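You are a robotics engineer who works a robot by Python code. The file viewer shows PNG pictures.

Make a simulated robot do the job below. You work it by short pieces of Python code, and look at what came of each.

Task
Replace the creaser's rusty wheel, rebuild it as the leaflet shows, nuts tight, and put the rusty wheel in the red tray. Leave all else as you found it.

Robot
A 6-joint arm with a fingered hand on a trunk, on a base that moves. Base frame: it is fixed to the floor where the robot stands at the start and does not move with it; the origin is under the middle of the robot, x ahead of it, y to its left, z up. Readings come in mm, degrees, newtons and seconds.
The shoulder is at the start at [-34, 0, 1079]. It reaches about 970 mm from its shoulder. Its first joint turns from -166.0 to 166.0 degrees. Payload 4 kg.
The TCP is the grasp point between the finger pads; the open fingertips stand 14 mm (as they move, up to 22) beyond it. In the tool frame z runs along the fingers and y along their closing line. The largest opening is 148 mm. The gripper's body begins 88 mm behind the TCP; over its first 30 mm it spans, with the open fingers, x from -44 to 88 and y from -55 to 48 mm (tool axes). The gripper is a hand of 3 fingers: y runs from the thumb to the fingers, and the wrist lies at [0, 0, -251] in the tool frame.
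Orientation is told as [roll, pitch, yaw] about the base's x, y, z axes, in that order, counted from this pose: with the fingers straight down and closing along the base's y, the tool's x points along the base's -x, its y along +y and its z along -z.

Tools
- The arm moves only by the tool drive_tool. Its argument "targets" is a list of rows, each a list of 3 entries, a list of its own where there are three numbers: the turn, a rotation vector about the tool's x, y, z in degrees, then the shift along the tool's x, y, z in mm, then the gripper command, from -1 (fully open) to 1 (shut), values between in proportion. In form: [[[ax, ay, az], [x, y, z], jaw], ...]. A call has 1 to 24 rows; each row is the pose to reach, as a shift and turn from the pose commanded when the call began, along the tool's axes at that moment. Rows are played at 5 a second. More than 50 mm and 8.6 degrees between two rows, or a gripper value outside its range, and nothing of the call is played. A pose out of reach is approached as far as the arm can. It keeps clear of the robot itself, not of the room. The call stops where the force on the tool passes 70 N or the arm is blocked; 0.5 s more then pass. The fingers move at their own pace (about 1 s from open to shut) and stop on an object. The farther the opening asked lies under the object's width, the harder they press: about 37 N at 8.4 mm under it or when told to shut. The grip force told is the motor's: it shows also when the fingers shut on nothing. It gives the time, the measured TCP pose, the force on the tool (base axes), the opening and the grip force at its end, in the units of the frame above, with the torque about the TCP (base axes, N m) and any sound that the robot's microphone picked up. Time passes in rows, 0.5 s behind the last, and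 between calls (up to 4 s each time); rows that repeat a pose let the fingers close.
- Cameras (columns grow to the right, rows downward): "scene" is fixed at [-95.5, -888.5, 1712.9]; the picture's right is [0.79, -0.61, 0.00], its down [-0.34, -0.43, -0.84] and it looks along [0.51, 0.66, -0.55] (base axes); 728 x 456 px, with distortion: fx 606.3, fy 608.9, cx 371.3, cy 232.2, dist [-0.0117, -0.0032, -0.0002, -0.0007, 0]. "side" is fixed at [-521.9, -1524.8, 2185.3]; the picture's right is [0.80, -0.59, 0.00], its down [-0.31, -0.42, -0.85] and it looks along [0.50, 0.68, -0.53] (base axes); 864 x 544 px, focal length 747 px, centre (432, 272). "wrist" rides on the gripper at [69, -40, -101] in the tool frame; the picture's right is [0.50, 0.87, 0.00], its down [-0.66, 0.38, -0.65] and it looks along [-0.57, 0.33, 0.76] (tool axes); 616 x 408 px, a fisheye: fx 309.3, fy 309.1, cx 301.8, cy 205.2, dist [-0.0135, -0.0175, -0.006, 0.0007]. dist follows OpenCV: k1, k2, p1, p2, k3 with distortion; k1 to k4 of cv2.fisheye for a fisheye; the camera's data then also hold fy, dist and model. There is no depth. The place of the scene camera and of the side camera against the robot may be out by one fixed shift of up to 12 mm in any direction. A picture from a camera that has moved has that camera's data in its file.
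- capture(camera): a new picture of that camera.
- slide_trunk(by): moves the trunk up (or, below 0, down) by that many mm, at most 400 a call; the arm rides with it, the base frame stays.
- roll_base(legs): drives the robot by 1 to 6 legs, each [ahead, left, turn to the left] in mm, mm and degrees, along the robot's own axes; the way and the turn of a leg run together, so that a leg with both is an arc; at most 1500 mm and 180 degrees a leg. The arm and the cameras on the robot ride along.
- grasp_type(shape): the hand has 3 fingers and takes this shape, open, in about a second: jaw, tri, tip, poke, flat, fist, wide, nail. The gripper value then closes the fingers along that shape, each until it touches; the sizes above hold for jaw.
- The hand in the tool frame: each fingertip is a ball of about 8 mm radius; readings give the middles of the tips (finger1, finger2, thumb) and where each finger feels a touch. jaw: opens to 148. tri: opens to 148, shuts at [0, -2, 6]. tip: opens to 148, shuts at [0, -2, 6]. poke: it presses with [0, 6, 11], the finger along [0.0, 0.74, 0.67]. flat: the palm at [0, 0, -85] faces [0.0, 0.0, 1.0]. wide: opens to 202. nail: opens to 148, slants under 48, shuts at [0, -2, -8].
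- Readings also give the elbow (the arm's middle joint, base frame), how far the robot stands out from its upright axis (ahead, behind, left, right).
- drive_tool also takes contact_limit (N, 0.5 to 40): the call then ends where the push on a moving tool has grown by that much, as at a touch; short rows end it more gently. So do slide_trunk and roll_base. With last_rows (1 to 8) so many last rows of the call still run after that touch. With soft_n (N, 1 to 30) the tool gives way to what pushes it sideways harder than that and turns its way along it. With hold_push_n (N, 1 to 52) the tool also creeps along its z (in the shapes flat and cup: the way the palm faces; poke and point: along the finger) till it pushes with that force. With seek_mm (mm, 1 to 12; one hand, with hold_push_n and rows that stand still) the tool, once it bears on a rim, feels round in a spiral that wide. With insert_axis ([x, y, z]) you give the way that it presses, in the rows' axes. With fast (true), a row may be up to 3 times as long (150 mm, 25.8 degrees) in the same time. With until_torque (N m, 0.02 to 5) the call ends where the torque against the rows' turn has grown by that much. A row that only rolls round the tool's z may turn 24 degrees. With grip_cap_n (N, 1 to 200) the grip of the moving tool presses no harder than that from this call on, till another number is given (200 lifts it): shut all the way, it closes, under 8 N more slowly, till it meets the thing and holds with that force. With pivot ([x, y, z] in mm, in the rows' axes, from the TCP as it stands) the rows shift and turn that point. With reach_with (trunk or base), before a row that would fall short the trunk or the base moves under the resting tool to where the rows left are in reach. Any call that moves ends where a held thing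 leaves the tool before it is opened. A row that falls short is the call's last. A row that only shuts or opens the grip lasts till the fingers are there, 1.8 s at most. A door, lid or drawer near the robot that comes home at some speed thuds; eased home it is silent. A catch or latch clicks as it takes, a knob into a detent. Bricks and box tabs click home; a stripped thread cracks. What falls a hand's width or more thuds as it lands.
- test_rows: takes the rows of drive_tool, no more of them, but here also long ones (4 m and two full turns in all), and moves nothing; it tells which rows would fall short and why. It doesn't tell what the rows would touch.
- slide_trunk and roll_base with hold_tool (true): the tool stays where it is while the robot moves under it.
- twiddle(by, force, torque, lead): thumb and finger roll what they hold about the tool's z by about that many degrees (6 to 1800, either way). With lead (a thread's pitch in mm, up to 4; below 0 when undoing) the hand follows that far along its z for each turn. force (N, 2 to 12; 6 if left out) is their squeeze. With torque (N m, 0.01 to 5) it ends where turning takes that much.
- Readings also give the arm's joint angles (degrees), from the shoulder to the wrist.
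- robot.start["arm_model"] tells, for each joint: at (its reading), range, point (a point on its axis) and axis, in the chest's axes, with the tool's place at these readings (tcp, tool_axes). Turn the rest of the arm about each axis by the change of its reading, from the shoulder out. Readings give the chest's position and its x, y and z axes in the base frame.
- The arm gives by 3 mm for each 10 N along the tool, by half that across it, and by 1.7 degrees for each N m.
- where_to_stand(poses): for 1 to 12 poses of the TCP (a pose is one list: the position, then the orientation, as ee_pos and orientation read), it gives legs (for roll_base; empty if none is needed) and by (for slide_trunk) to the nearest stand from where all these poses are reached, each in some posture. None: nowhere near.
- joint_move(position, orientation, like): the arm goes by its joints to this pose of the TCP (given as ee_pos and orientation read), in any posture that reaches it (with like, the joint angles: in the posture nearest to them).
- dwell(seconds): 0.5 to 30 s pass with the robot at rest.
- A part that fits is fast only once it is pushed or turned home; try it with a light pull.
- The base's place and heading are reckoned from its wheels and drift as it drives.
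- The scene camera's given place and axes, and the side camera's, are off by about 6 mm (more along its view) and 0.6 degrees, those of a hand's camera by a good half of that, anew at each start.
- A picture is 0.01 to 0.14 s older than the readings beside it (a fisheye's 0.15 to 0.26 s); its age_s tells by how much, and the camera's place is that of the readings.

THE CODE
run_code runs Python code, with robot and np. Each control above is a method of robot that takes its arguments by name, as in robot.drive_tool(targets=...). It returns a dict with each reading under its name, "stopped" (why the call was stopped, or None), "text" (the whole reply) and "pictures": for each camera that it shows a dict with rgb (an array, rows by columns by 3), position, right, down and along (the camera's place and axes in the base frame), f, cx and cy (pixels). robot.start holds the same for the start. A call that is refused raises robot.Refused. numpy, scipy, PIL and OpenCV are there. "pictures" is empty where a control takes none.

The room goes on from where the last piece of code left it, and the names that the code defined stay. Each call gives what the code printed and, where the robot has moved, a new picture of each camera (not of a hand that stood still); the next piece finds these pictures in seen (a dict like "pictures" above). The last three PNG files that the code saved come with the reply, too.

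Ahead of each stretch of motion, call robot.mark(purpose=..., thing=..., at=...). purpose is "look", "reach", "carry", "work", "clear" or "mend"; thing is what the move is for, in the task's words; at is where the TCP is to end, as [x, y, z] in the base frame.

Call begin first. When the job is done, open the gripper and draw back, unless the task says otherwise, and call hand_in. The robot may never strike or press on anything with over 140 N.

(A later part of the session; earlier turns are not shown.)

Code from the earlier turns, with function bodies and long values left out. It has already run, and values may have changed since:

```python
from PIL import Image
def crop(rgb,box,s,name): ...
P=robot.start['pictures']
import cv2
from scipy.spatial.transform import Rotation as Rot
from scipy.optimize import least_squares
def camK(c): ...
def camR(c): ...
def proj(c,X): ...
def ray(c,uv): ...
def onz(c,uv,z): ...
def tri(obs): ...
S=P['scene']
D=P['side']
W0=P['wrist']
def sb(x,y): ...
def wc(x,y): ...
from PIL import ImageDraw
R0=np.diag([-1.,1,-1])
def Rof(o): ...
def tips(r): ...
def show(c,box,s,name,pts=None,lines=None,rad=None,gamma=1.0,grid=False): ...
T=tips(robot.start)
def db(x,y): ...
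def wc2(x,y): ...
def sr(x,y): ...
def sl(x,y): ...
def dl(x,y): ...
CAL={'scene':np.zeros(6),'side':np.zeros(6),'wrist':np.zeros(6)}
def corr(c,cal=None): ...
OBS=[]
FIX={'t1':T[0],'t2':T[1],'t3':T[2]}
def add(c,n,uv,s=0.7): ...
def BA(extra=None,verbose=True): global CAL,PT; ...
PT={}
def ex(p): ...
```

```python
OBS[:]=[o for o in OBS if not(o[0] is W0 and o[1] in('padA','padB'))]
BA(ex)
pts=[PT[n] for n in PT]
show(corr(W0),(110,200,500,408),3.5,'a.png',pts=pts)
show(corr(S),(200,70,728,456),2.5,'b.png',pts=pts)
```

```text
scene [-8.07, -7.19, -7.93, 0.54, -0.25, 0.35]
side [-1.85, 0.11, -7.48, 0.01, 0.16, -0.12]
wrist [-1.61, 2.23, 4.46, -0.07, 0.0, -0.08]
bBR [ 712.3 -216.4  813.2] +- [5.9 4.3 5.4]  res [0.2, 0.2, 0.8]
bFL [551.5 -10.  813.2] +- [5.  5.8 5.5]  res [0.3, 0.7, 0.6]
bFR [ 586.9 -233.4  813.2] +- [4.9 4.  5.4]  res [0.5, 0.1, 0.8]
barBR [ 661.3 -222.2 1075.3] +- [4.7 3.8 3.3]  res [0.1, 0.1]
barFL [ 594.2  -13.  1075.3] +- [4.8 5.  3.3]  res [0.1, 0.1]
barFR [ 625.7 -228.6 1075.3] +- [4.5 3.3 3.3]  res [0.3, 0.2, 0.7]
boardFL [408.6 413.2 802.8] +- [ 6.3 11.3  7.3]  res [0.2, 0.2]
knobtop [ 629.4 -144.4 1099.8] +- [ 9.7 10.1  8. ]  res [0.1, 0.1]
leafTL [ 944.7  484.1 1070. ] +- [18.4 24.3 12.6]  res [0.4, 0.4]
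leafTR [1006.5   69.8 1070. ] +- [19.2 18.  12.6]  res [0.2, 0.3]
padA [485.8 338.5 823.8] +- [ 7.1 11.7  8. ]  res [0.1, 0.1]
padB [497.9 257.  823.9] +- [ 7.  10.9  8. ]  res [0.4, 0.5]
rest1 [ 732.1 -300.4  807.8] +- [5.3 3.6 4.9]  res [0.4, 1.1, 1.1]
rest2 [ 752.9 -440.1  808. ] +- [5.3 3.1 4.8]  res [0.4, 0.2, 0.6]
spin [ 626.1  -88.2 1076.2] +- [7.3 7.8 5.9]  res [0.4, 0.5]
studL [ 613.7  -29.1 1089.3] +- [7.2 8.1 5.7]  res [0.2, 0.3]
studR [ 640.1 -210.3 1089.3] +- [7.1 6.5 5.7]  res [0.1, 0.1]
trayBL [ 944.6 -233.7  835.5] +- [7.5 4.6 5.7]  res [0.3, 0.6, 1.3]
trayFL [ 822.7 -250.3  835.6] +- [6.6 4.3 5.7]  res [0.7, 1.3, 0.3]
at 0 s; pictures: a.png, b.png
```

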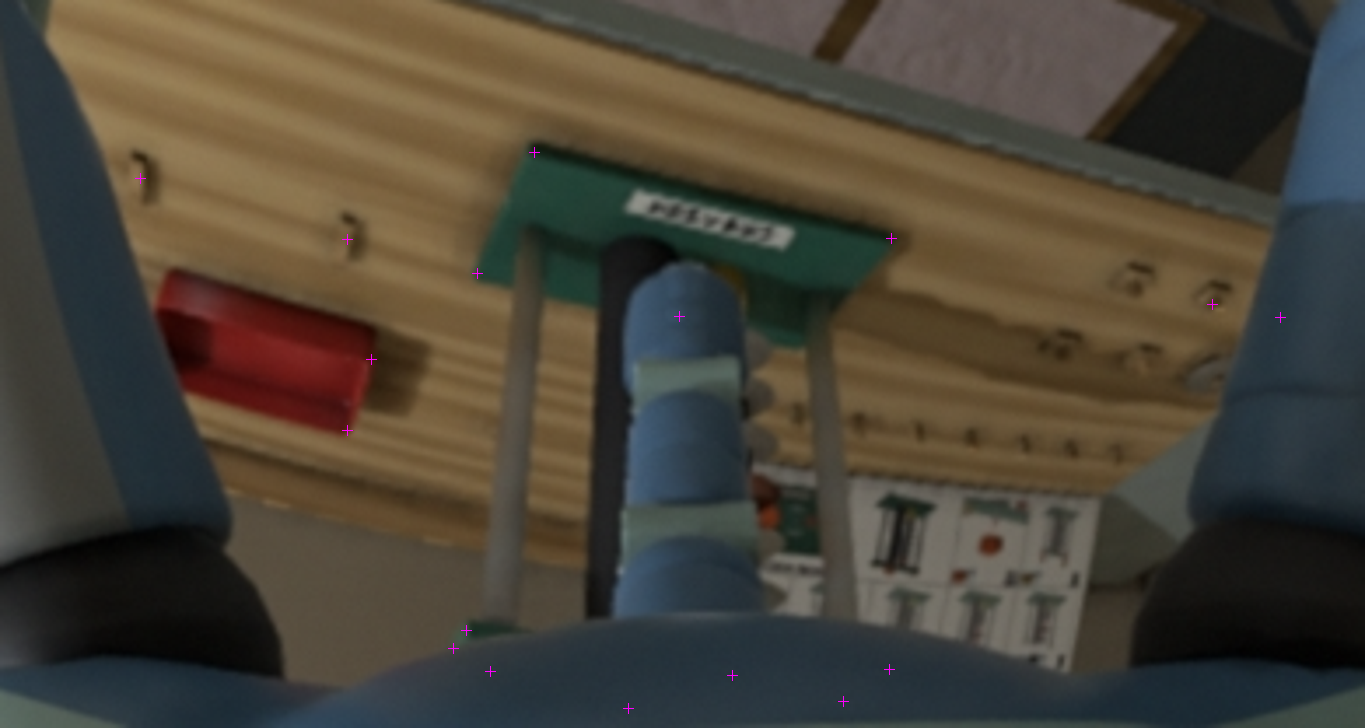

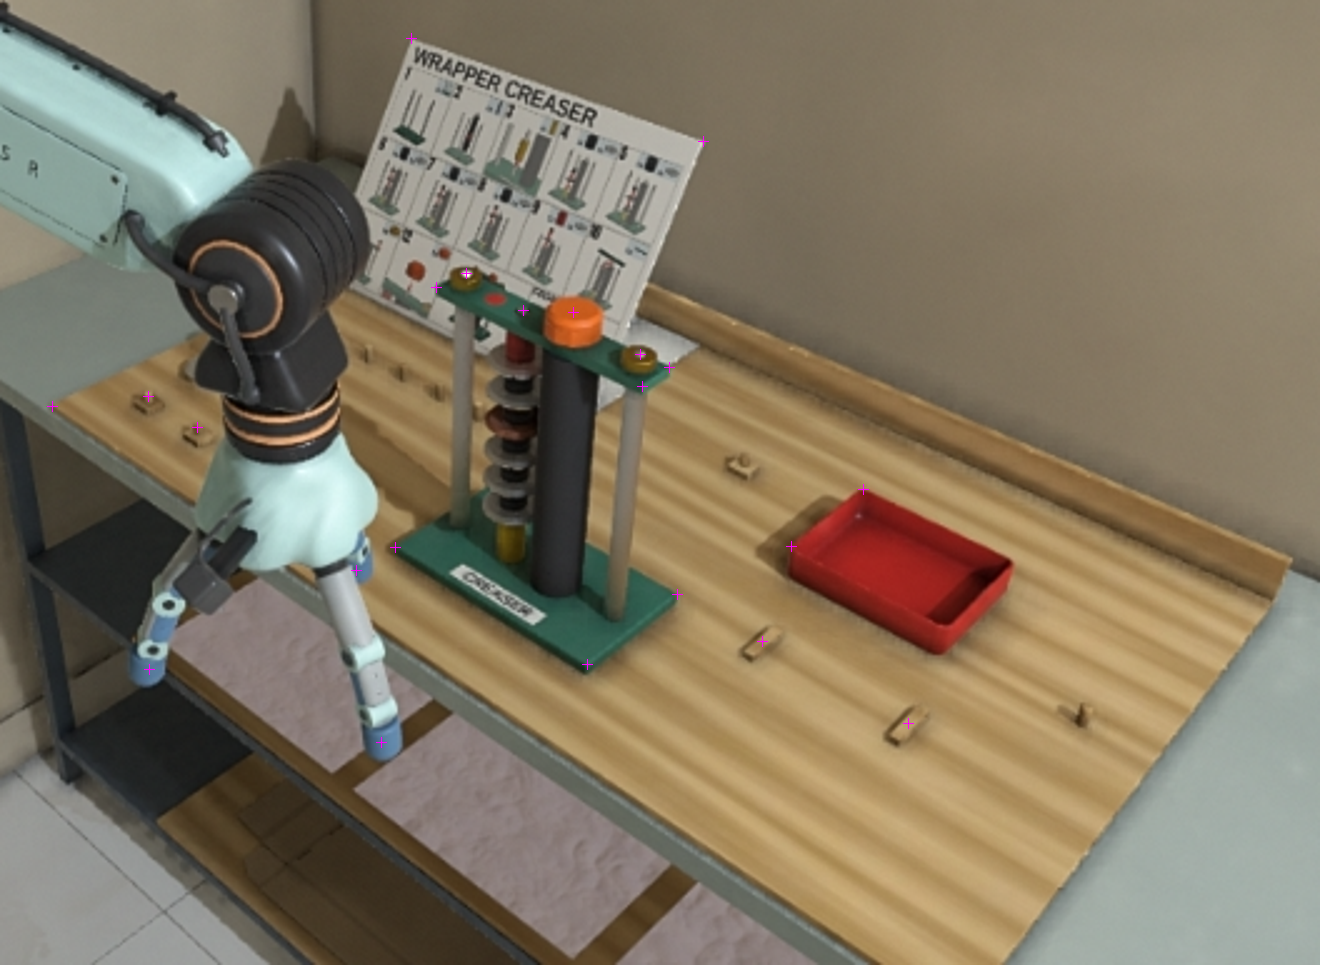

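```python
Sc,Dc,Wc=corr(S),corr(D),corr(W0)
def wz(x,y): return (110+x/3.5-.5,200+y/3.5-.5)
for i,u in enumerate([(797,413),(860,422),(922,431),(972,438),(1026,444),(1072,449),(1118,454)]): print('peg',i,onz(Wc,wz(*u),810))
for i,u in enumerate([(1135,280),(1214,296),(1064,345),(1143,358),(1212,372)]): print('pad',i,onz(Wc,wz(*u),812))
print('newwheel',onz(Dc,dl(392,258),824))
print('knobpad',onz(Sc,sr(138,122),815),'rollerpeg',onz(Sc,sr(816,645),802))
for u in [(820,205),(905,250),(990,298),(1090,345)]: print('peg scene',onz(Sc,sl(*u),802))
for u in [(232,297),(375,180),(678,325),(540,452)]: print('tray',onz(Sc,sr(*u),835))
print('board edge',onz(Sc,(545,420),802),onz(Sc,(300,290),802), onz(Sc,(602,456),802))
print('leaf BL',onz(Wc,wz(1100,497),805),onz(Wc,wz(760,465),805))
# vertical stack along the spindle
sp=PT['spin']
def zon(c,uv,xy):
    d=ray(c,uv);p=c['position'];t=((xy[0]-p[0])*d[0]+(xy[1]-p[1])*d[1])/(d[0]**2+d[1]**2);X=p+t*d;return X
for n,u in [('w6',(410,325)),('w5',(405,400)),('rust',(402,470)),('w3',(398,540)),('w2',(394,610)),('w1',(390,680)),('yel',(385,795))]: print(n,zon(Sc,sb(*u),sp))
poses=[[629,-144,1160,0,0,0],[614,-29,1150,0,0,0],[640,-210,1150,0,0,0],[740,-370,815,0,0,0],[880,-320,830,0,0,0],[580,350,815,0,0,0],[760,100,820,0,0,0],[740,220,820,0,0,0]]
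print(robot.where_to_stand(poses=poses))
```

```text
peg 0 [769.3  72.  810. ]
peg 1 [760.  127.5 810. ]
peg 2 [751.8 186.8 810. ]
peg 3 [745.4 238.3 810. ]
peg 4 [736.6 296.5 810. ]
peg 5 [729.2 350.6 810. ]
peg 6 [722.1 409.7 810. ]
pad 0 [512.5 184.2 812. ]
pad 1 [499.8 267.3 812. ]
pad 2 [597.4 197.2 812. ]
pad 3 [585.5 280.7 812. ]
pad 4 [577.7 369.5 812. ]
newwheel [571.5 355.8 824. ]
knobpad [ 911.3 -114.3  815. ] rollerpeg [ 874.4 -524.8  802. ]
peg scene [731.6 286.4 802. ]
peg scene [740.  231.3 802. ]
peg scene [746.6 176.4 802. ]
peg scene [758.7 120.1 802. ]
tray [ 820.9 -251.   835. ]
tray [ 944.  -233.5  835. ]
tray [ 966.5 -387.   835. ]
tray [ 845.8 -401.2  835. ]
board edge [ 605.7 -514.4  802. ] [448.3  78.6 802. ] [ 622.9 -625.1  802. ]
leaf BL [810.4 486.6 805. ] [871.4 105.7 805. ]
w6 [ 626.1  -88.1 1028.2]
w5 [625.7 -87.8 996.8]
rust [625.8 -87.9 966.8]
w3 [625.6 -87.7 936. ]
w2 [625.4 -87.5 904.3]
w1 [625.3 -87.4 871.8]
yel [625.4 -87.5 816.5]
{'stopped': None, 'text': 'legs: [[225.0, -150.0, 0.0], [0.0, 0.0, 60.0]]\nby: 0.0', 'legs': [[225.0, -150.0, 0.0], [0.0, 0.0, 60.0]], 'by': 0.0, 'pictures': {}}
at 0 s; pictures: scene, wrist, side
```

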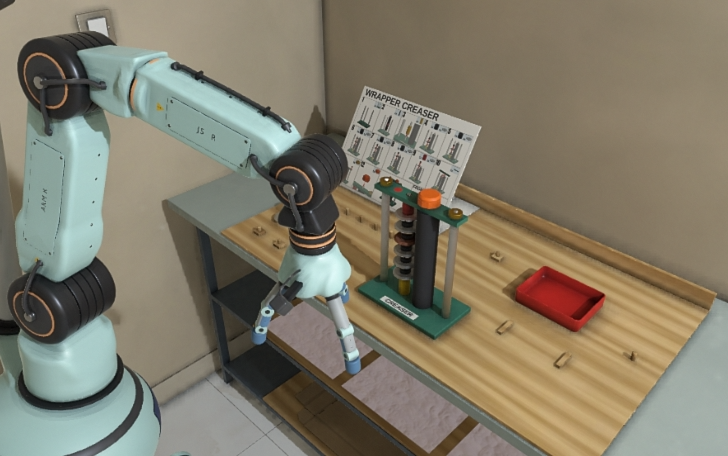

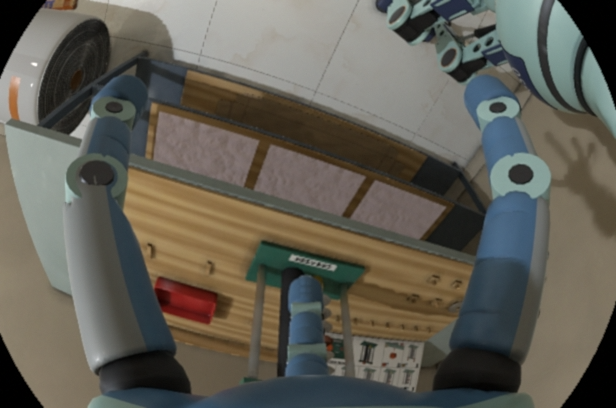

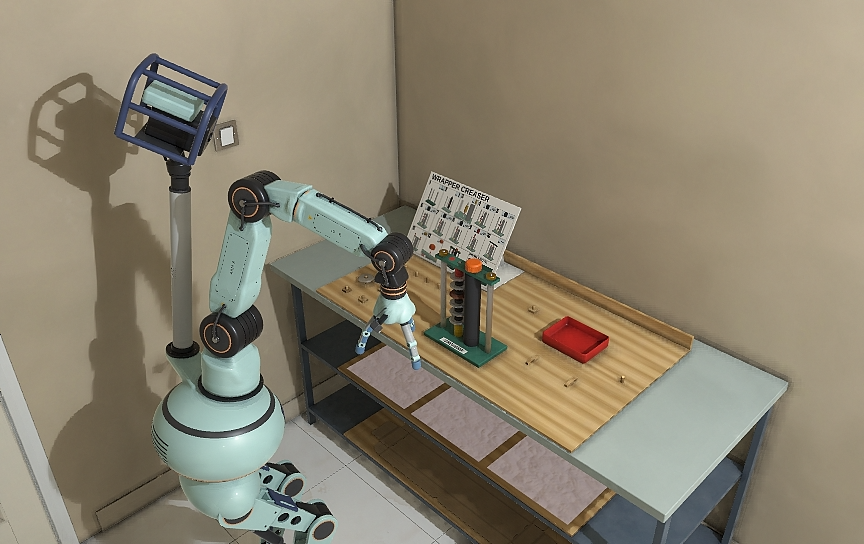

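```python
show(Dc,(120,340,460,544),3.5,'a.png',lines=[[(0,0,0),(311,0,0)],[(311,-369,0),(311,369,0),(-300,369,0),(-300,-369,0),(311,-369,0)]],gamma=.8)
show(Wc,(300,0,616,200),3.5,'b.png',gamma=.8)
for u in [(286,483),(318,526)]:
    for z in (60,100,150): print(u,z,onz(Dc,u,z))
print('table top edge',onz(Dc,(267,264),795),onz(Dc,(663,517),795),onz(Dc,(788,381),795))
print('leg foot',onz(Dc,(311,423),0),onz(Sc,(226,382),0))
base=[[629,-144,1160,0,0,0],[614,-29,1150,0,0,0],[640,-210,1150,0,0,0]]
for extra in ([],[[572,356,815,0,0,0]],[[572,356,815,0,0,0],[742,-370,815,0,0,0]],[[572,356,815,0,0,0],[742,-370,815,0,0,0],[760,127,820,0,0,0]],[[572,356,815,0,0,0],[742,-370,815,0,0,0],[760,127,820,0,0,0],[860,-290,830,0,-20,0]]):
    print(robot.where_to_stand(poses=base+extra)['text'].replace('\n',' '))
```

```text
(286, 483) 60 [186.4 365.7  60. ]
(286, 483) 100 [173. 330. 100.]
(286, 483) 150 [156.3 285.4 150. ]
(318, 526) 60 [186.4 122.6  60. ]
(318, 526) 100 [173.   91.5 100. ]
(318, 526) 150 [156.2  52.6 150. ]
table top edge [355.7 678.2 795. ] [ 589.9 -898.2  795. ] [1260.9 -797.2  795. ]
leg foot [440.9 653.3   0. ] [435.1 655.2  -0. ]
legs: [[225.0, -75.0, 0.0]] by: 0.0
legs: [[225.0, -75.0, 0.0]] by: 0.0
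legs: [[225.0, -75.0, 0.0]] by: 0.0
legs: [[225.0, -75.0, 0.0]] by: 0.0
legs: [[225.0, -75.0, 0.0]] by: 0.0
at 0 s; pictures: scene, wrist, side, a.png, b.png
```

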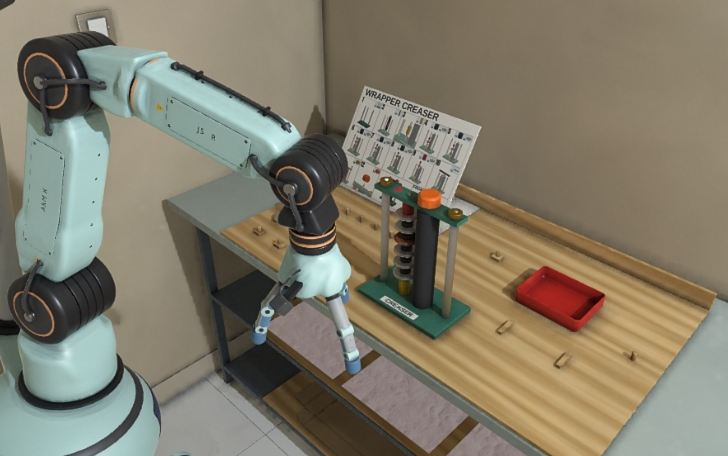

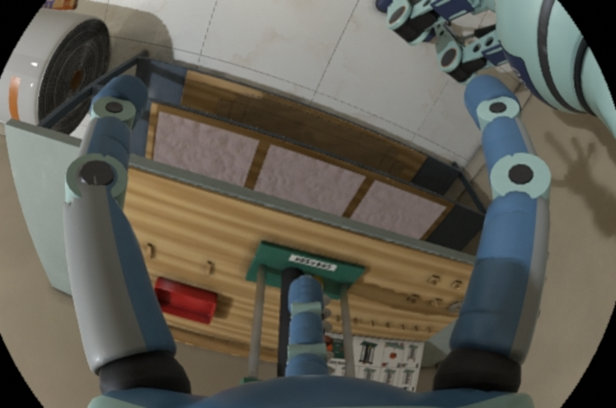

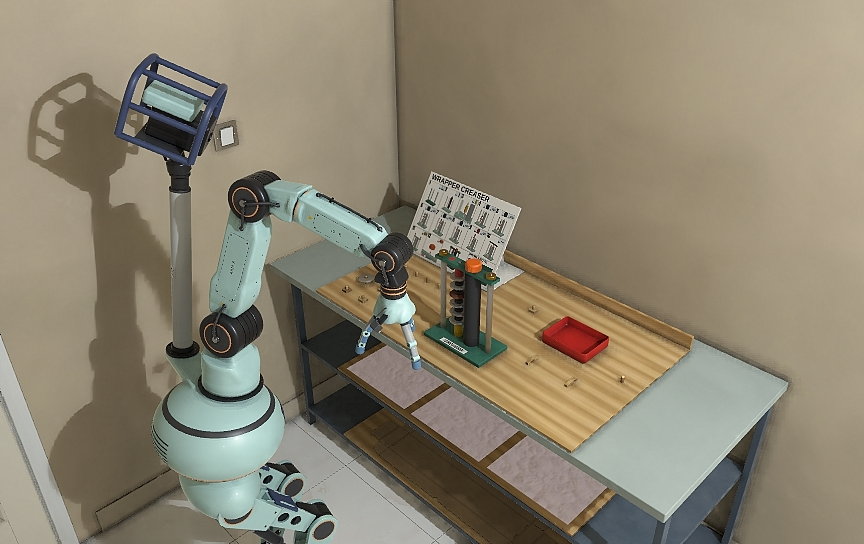

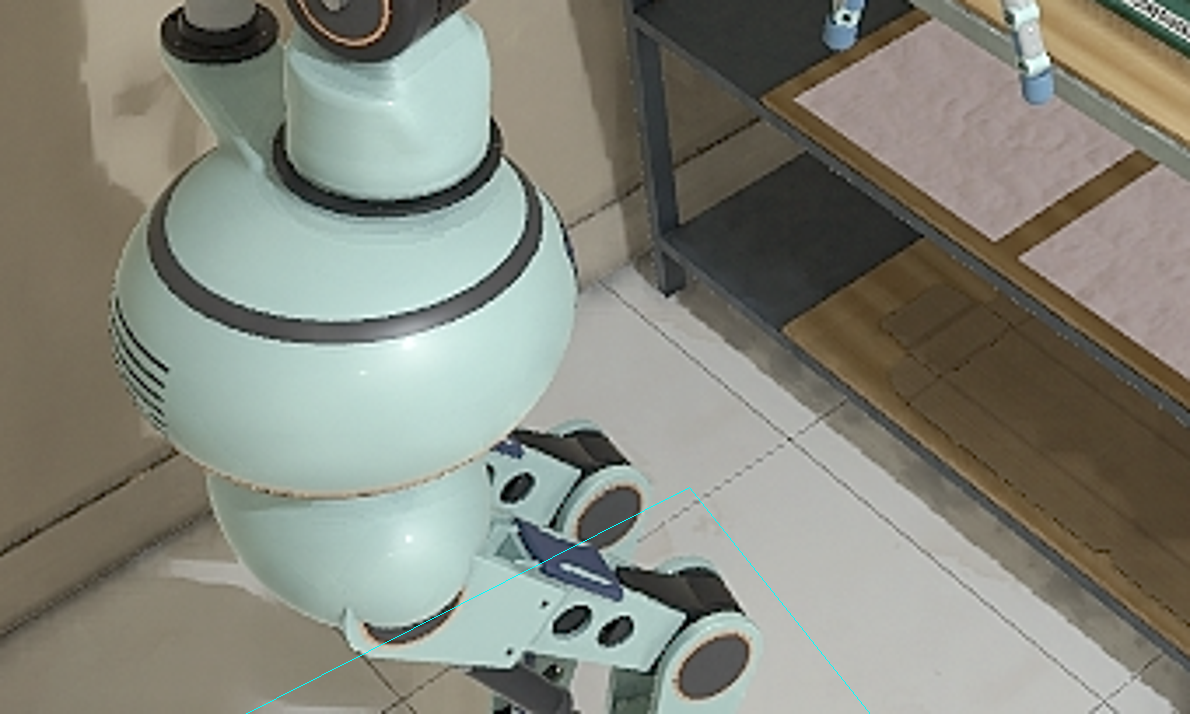

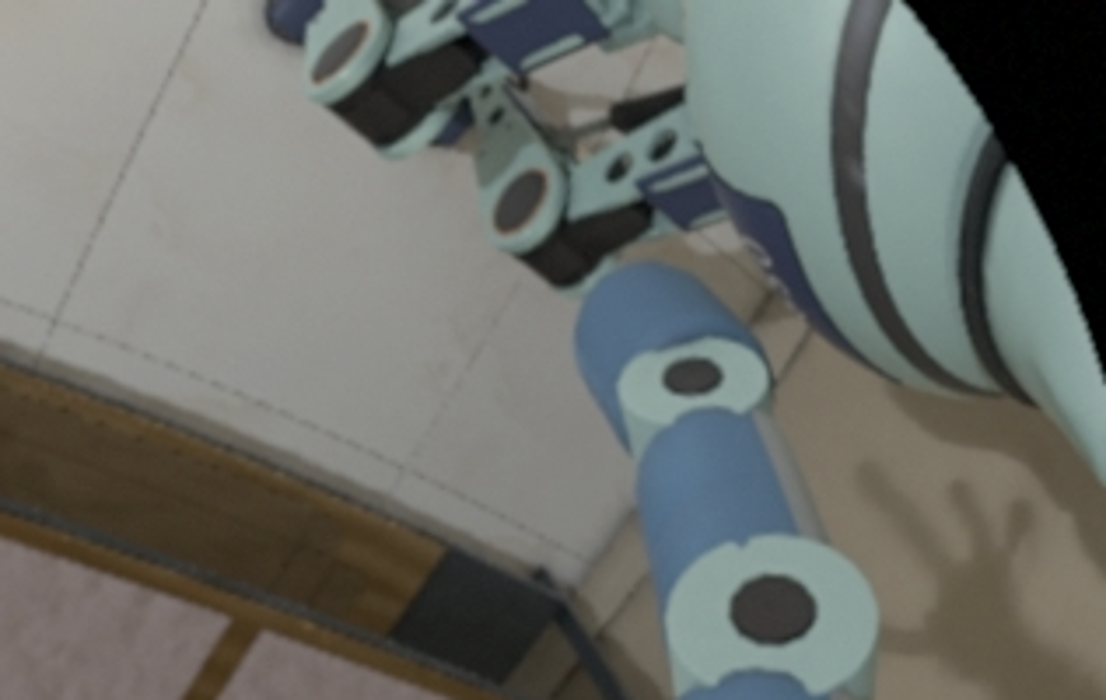

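```python
print('knees',tri([(Dc,(324,529)),(Wc,(397,16))]),tri([(Dc,(294,487)),(Wc,(448.6,57))]))
AM=robot.start['arm_model']
def fk(q,r):
    Rr=np.eye(3);t=np.zeros(3);pts=[]
    for i in range(7):
        p=np.array(AM['point'][i]);a=np.array(AM['axis'][i]);pts.append(Rr@p+t)
        if np.linalg.norm(a)<.5: continue
        Ri=Rot.from_rotvec(a/np.linalg.norm(a)*np.radians(q[i]-AM['at'][i])).as_matrix()
        t=t+Rr@(p-Ri@p);Rr=Rr@Ri
    C=np.array(r['chest axes']).T;c0=np.array(r['chest position'])
    return C@(Rr@np.array(AM['tcp'])+t)+c0, C@Rr@np.array(AM['tool_axes']).T, np.array(pts)@C.T+c0
def ik(p,R,r,q0=None):
    q0=np.array(q0 if q0 is not None else r['joint angles'],float);idx=[0,1,3,4,5,6]
    def f(x):
        q=q0.copy();q[idx]=x;a,b,_=fk(q,r);return np.r_[a-p,200*Rot.from_matrix(b@R.T).as_rotvec()]
    s=least_squares(f,q0[idx]);q=q0.copy();q[idx]=s.x;return q,np.linalg.norm(s.fun)
def Rd(yaw,roll=0,pitch=0): return Rof([roll,pitch,yaw])
ST={'r':robot.start}
def brief(r):
    print('t',r.get('clock'),'pos',r['ee_pos'],'ori',r['orientation'],'F',r['force'],'T',r['torque'],'w',r['grip_width'],'gf',r['grip_force'],'stop',r['stopped'])
    print('   tips',r['fingertips'],{k:v for k,v in r.items() if 'touch' in k or 'sound' in k})
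def upd(r,quiet=False):
    if 'ee_pos' in r: ST['r']=r
    if not quiet: brief(r)
    return r
def cur(): return np.array(ST['r']['ee_pos']),Rof(ST['r']['orientation'])
def jawof(w): return float(np.clip(1-2*w/148.,-1,1))
VIEWS={}
def keep(tag,pics=None):
    pics=pics or seen;VIEWS[tag]={}
    for k,c in pics.items():
        c=dict(c);c['name']=k;c['r']=ST['r'];VIEWS[tag][k]=c
    return VIEWS[tag]
robot.mark(purpose='reach',thing="creaser's orange knob",at=[629,-144,1100])
r=upd(robot.grasp_type(shape='tip'))
r=upd(robot.roll_base(legs=[[225,-75,0]]));print(r['text'])
```

```text
knees (array([  91.6, -136.6,  368.1]), [array([-0.2, -0.1]), array([-0.3,  0. ])]) (array([ 92.7,  57.3, 374.7]), [array([-0.6, -0.3]), array([-0.7, -0.1])])
t 0.9 pos [229.4, -350.4, 1116.9] ori [0.1, 0.0, 0.0] F [0.1, 0.5, 0.1] T [0.01, -0.01, 0.0] w 148.1 gf 0.1 stop None
   tips [[71.1, 41.6, 5.6], [-70.8, 41.2, 6.0], [0.1, -81.9, 5.9]] {}
t 3.0 pos [454.3, -424.0, 1117.8] ori [0.1, -0.1, 0.4] F [-0.3, -0.5, 0.1] T [-0.02, 0.01, 0.0] w 148.1 gf 0.1 stop None
   tips [[71.1, 41.6, 5.6], [-70.8, 41.2, 6.0], [0.1, -81.9, 5.9]] {}
clock: 3.0
ee_pos: [454.3, -424.0, 1117.8]
orientation: [0.1, -0.1, 0.4]
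force: [-0.3, -0.5, 0.1]
torque: [-0.02, 0.01, 0.0]
grip_width: 148.1
grip_force: 0.1
shape: tip
fingertips: [[71.1, 41.6, 5.6], [-70.8, 41.2, 6.0], [0.1, -81.9, 5.9]]
joint angles: [59.0, 4.0, 0.0, 99.4, 8.6, 71.9, -151.3]
elbow: [285.4, -128.7, 1438.5]
trunk travel left (down, up): [-232.0, 85.0]
robot x, y, heading: [223.1, -75.2, 0.4]
stands out: [311.0, 300.0, 369.0, 441.0]
chest position: [161.0, -75.3, 1084.1]
chest axes: [[0.9862, 0.0061, -0.1656], [-0.0062, 1.0, 0.0001], [0.1656, 0.0009, 0.9862]]
at 3 s; pictures: scene, wrist, side
```

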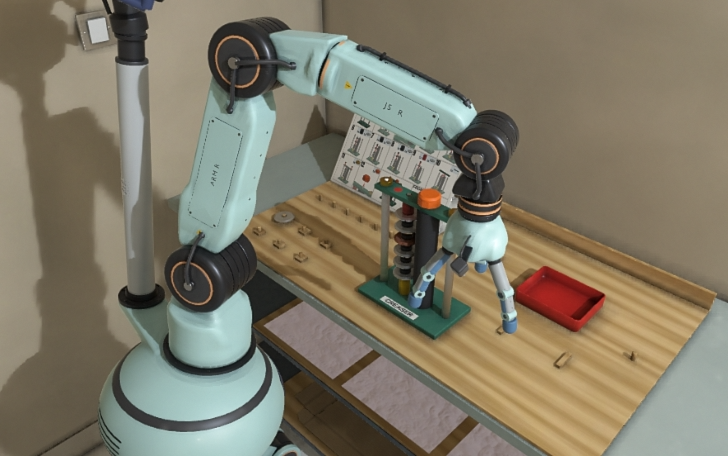

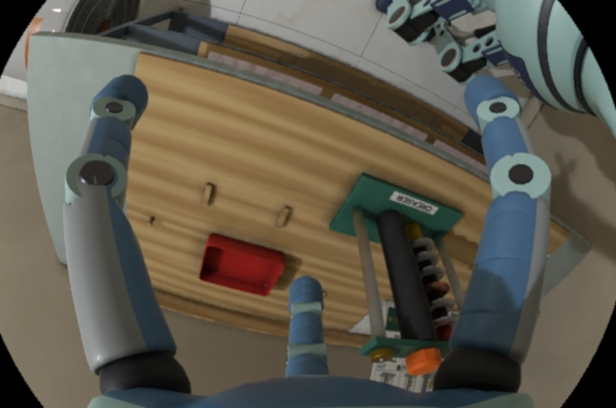

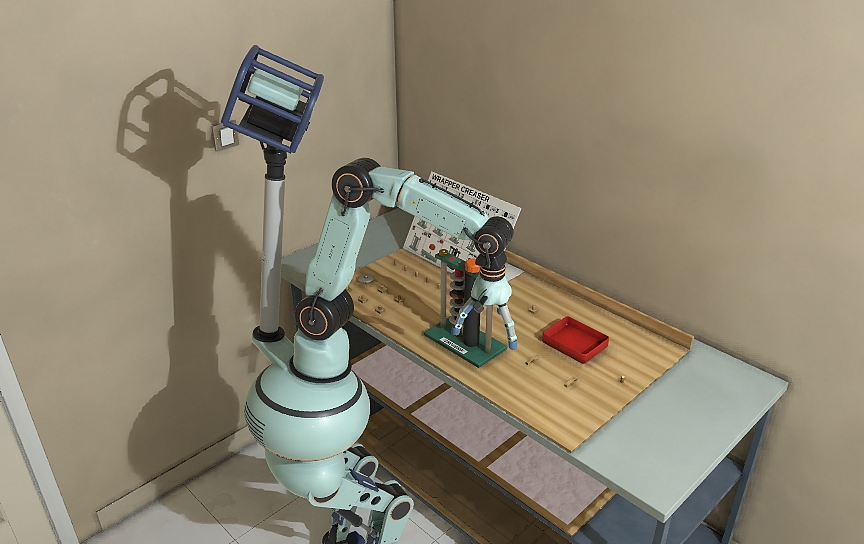

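```python
V1=keep('v1');T1=tips(ST['r'])
pts=[PT[n] for n in PT]
show(corr(V1['wrist']),(320,160,480,400),5,'a.png',pts=pts,grid=True,gamma=.8)
show(corr(V1['scene']),(400,200,530,345),7,'b.png',pts=T1,rad=8,grid=True)
show(corr(V1['scene']),(215,180,400,280),6,'c.png',grid=True)
for yaw in (-90,-60,-30,0,30,60,90):
    print(yaw,ik(np.array([629,-144,1150.]),Rd(yaw),ST['r']))
```

```text
-90 (array([ 10.7,  -0. ,   0. ,  93.8,   1.8,  76.9, -10.6]), np.float64(2.5426432583888715e-13))
-60 (array([ 10.7,   0. ,   0. ,  93.8,   1.8,  76.9, -40.6]), np.float64(2.349150389849566e-13))
-30 (array([ 10.7,   0. ,   0. ,  93.7,   1.8,  76.9, -70.6]), np.float64(1.7867842874230446e-13))
0 (array([  10.7,    0. ,    0. ,   93.7,    1.8,   76.9, -100.6]), np.float64(4.3519826332304286e-14))
30 (array([  10.7,    0. ,    0. ,   93.7,    1.8,   76.9, -130.6]), np.float64(2.3725211581307937e-13))
60 (array([  10.7,    0. ,    0. ,   93.7,    1.8,   76.9, -160.6]), np.float64(2.4395885999193946e-13))
90 (array([  10.7,   -0. ,    0. ,   93.8,    1.8,   76.9, -190.6]), np.float64(2.789780842598696e-13))
at 3 s; pictures: a.png, b.png, c.png
```

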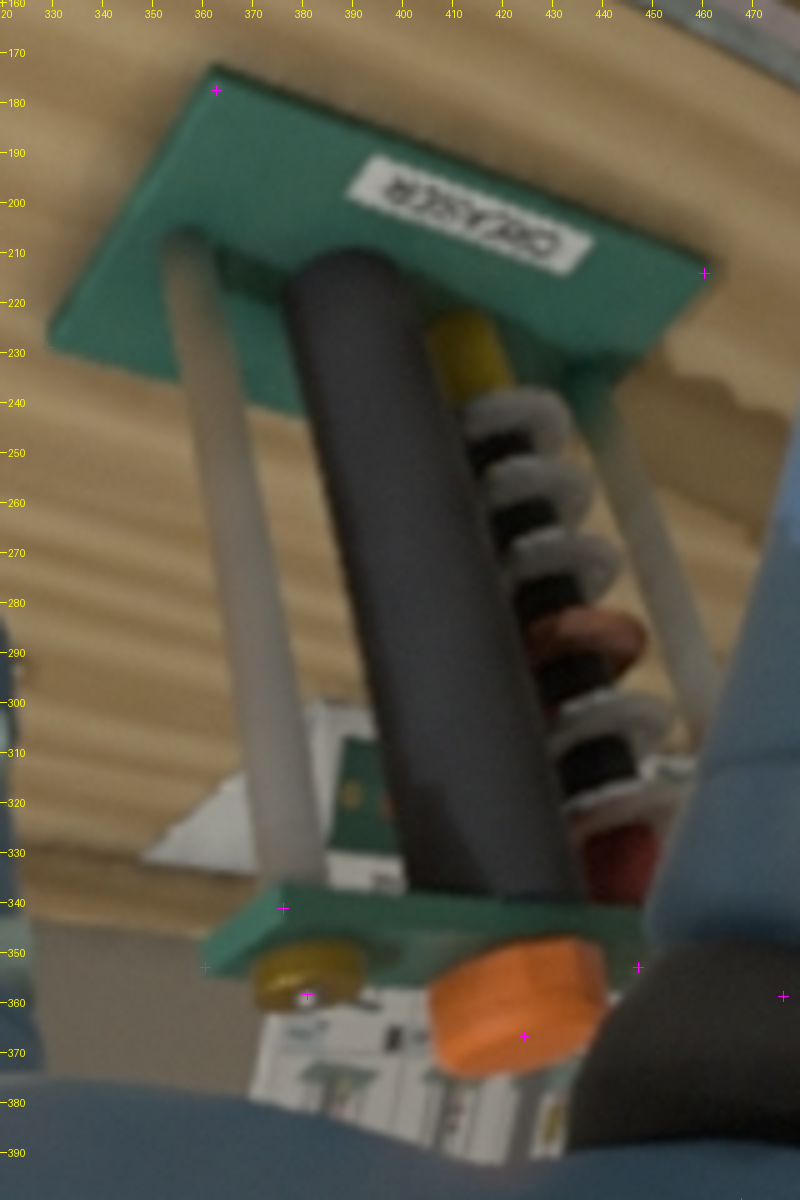

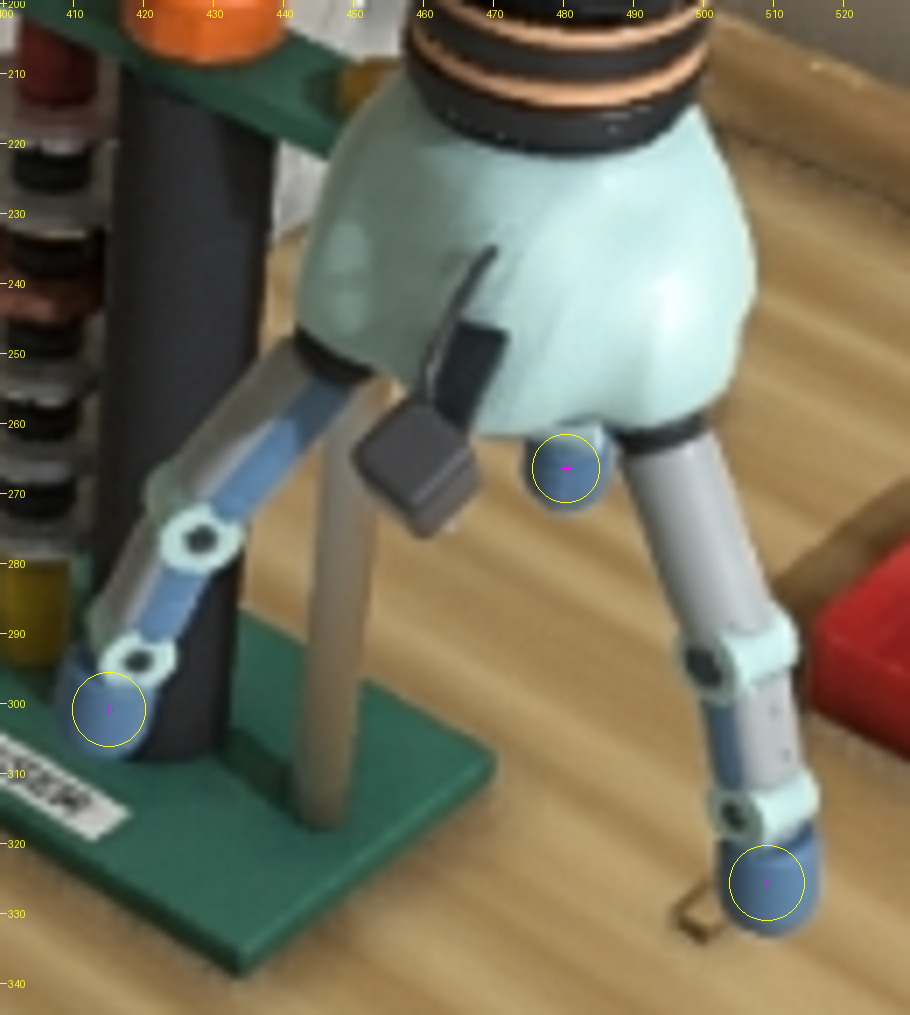

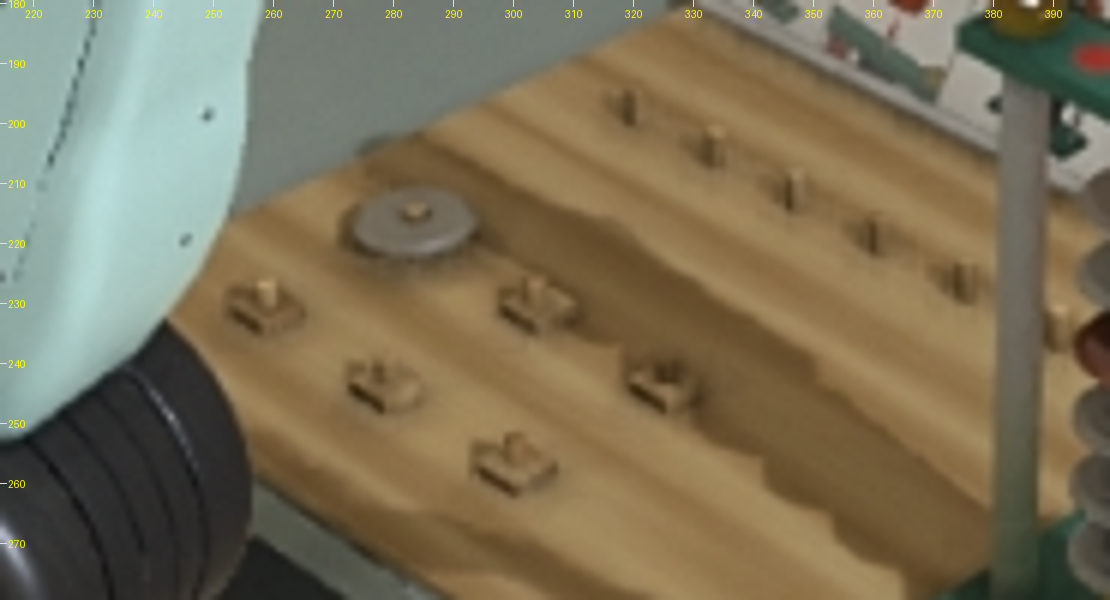

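```python
from scipy.spatial.transform import Slerp
ST['jaw']=-1.0
def rows_from(poses,jaws,p0=None,R0_=None):
    if p0 is None: p0,R0_=cur()
    return [[Rot.from_matrix(R0_.T@R).as_rotvec(degrees=True).round(3).tolist(),(R0_.T@(np.array(p)-p0)).round(2).tolist(),float(j)] for (p,R),j in zip(poses,jaws)]
def smooth(ways,rad):
    ways=[np.array(w,float) for w in ways];out=[ways[0]]
    for i in range(1,len(ways)-1):
        a,b,c=ways[i-1],ways[i],ways[i+1];la=np.linalg.norm(b-a);lc=np.linalg.norm(c-b)
        ra=min(rad,la*(.5 if i>1 else .6));rc=min(rad,lc*(.5 if i<len(ways)-2 else .6))
        A=b+(a-b)/la*ra;C=b+(c-b)/lc*rc
        out+=[(1-t)**2*A+2*t*(1-t)*b+t*t*C for t in np.linspace(0,1,12)]
    out.append(ways[-1]);return np.array(out)
def plan(ways,R1=None,jaw=None,step=42,rad=60,turn=(0,1),jw=(0,1),ease=True,n=None,degstep=7.5):
    p0,Ra=cur();R1=Ra if R1 is None else R1;j0=ST['jaw'];jaw=j0 if jaw is None else jaw
    path=smooth([p0]+list(ways),rad);s=np.r_[0,np.cumsum(np.linalg.norm(np.diff(path,axis=0),axis=1))];L=s[-1]
    sl_=Slerp([0,1],Rot.from_matrix([Ra,R1]))
    for N in range(n or 1,25):
        t=np.arange(N+1)/N
        if ease and N>=4:
            v=np.minimum(1,np.minimum((np.arange(N)+1)/2.5,(N-np.arange(N))/2.5));t=np.r_[0,np.cumsum(v)]/v.sum()
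        ps=np.array([np.interp(t*L,s,path[:,k]) for k in range(3)]).T
        f=lambda ab:np.clip((t-ab[0])/(ab[1]-ab[0]),0,1)
        Rs=sl_(f(turn));js=j0+(jaw-j0)*f(jw)
        if np.linalg.norm(np.diff(ps,axis=0),axis=1).max()<=step and max((Rs[i].inv()*Rs[i+1]).magnitude() for i in range(N))<=np.radians(degstep): break
    else: raise Exception('too long')
    return [(ps[i],Rs[i].as_matrix()) for i in range(1,N+1)],js[1:]
def go(ways,R1=None,jaw=None,kw={},quiet=False,**k):
    poses,js=plan(ways,R1,jaw,**k)
    r=robot.drive_tool(targets=rows_from(poses,js),**kw);ST['jaw']=float(js[-1]);return upd(r,quiet)
r=go([(520,-320,1175),(629,-144,1175),(629,-144,1150)],Rd(-30),jawof(76),rad=50)
print(r['text'])
```

```text
t 5.7 pos [629.7, -143.7, 1148.8] ori [0.0, 0.2, -30.0] F [-0.2, 1.0, -0.4] T [0.02, 0.0, 0.03] w 75.9 gf 0.1 stop None
   tips [[39.9, 22.7, 6.5], [-39.5, 22.9, 6.3], [-0.2, -46.6, 6.0]] {}
clock: 5.7
ee_pos: [629.7, -143.7, 1148.8]
orientation: [0.0, 0.2, -30.0]
force: [-0.2, 1.0, -0.4]
torque: [0.02, 0.0, 0.03]
grip_width: 75.9
grip_force: 0.1
shape: tip
fingertips: [[39.9, 22.7, 6.5], [-39.5, 22.9, 6.3], [-0.2, -46.6, 6.0]]
joint angles: [10.7, 0.3, 0.0, 93.9, 1.9, 76.7, -70.7]
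elbow: [291.9, -82.4, 1443.0]
joints allow a turn about the tool's z of: [240.0, -100.0]
trunk travel left (down, up): [-232.0, 85.0]
robot x, y, heading: [223.5, -75.3, 0.4]
stands out: [482.0, 300.0, 369.0, 260.0]
chest position: [161.1, -75.3, 1084.0]
chest axes: [[0.9862, 0.0061, -0.1652], [-0.0061, 1.0, 0.0], [0.1652, 0.001, 0.9863]]
at 6 s; pictures: scene, wrist, side
```

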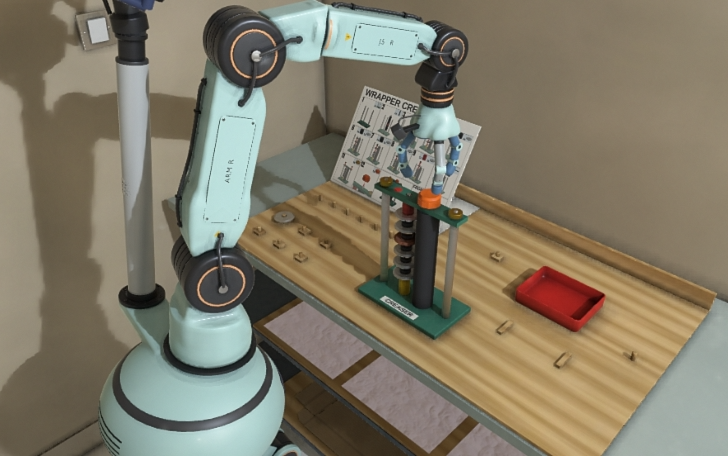

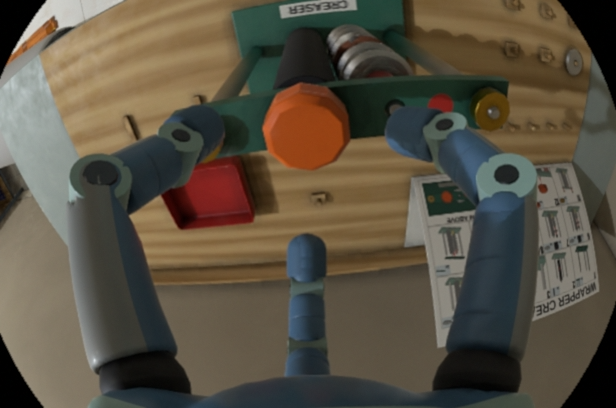

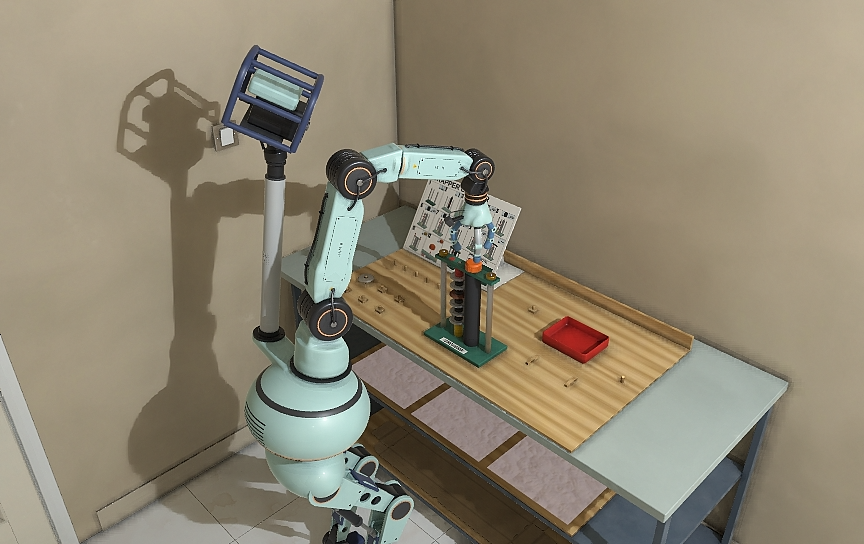

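```python
V2=keep('v2');T2=tips(ST['r'])
pts=[PT[n] for n in PT]
show(corr(V2['wrist']),(190,0,530,190),4,'a.png',pts=pts,grid=True,gamma=.8)
im=show(corr(V2['wrist']),(400,150,616,360),5,'b.png',gamma=.9);im.rotate(180).save('b.png')
show(corr(V2['scene']),(365,85,485,240),7,'c.png',pts=T2,rad=8,grid=True)
```

```text
at 6 s; pictures: a.png, b.png, c.png
```

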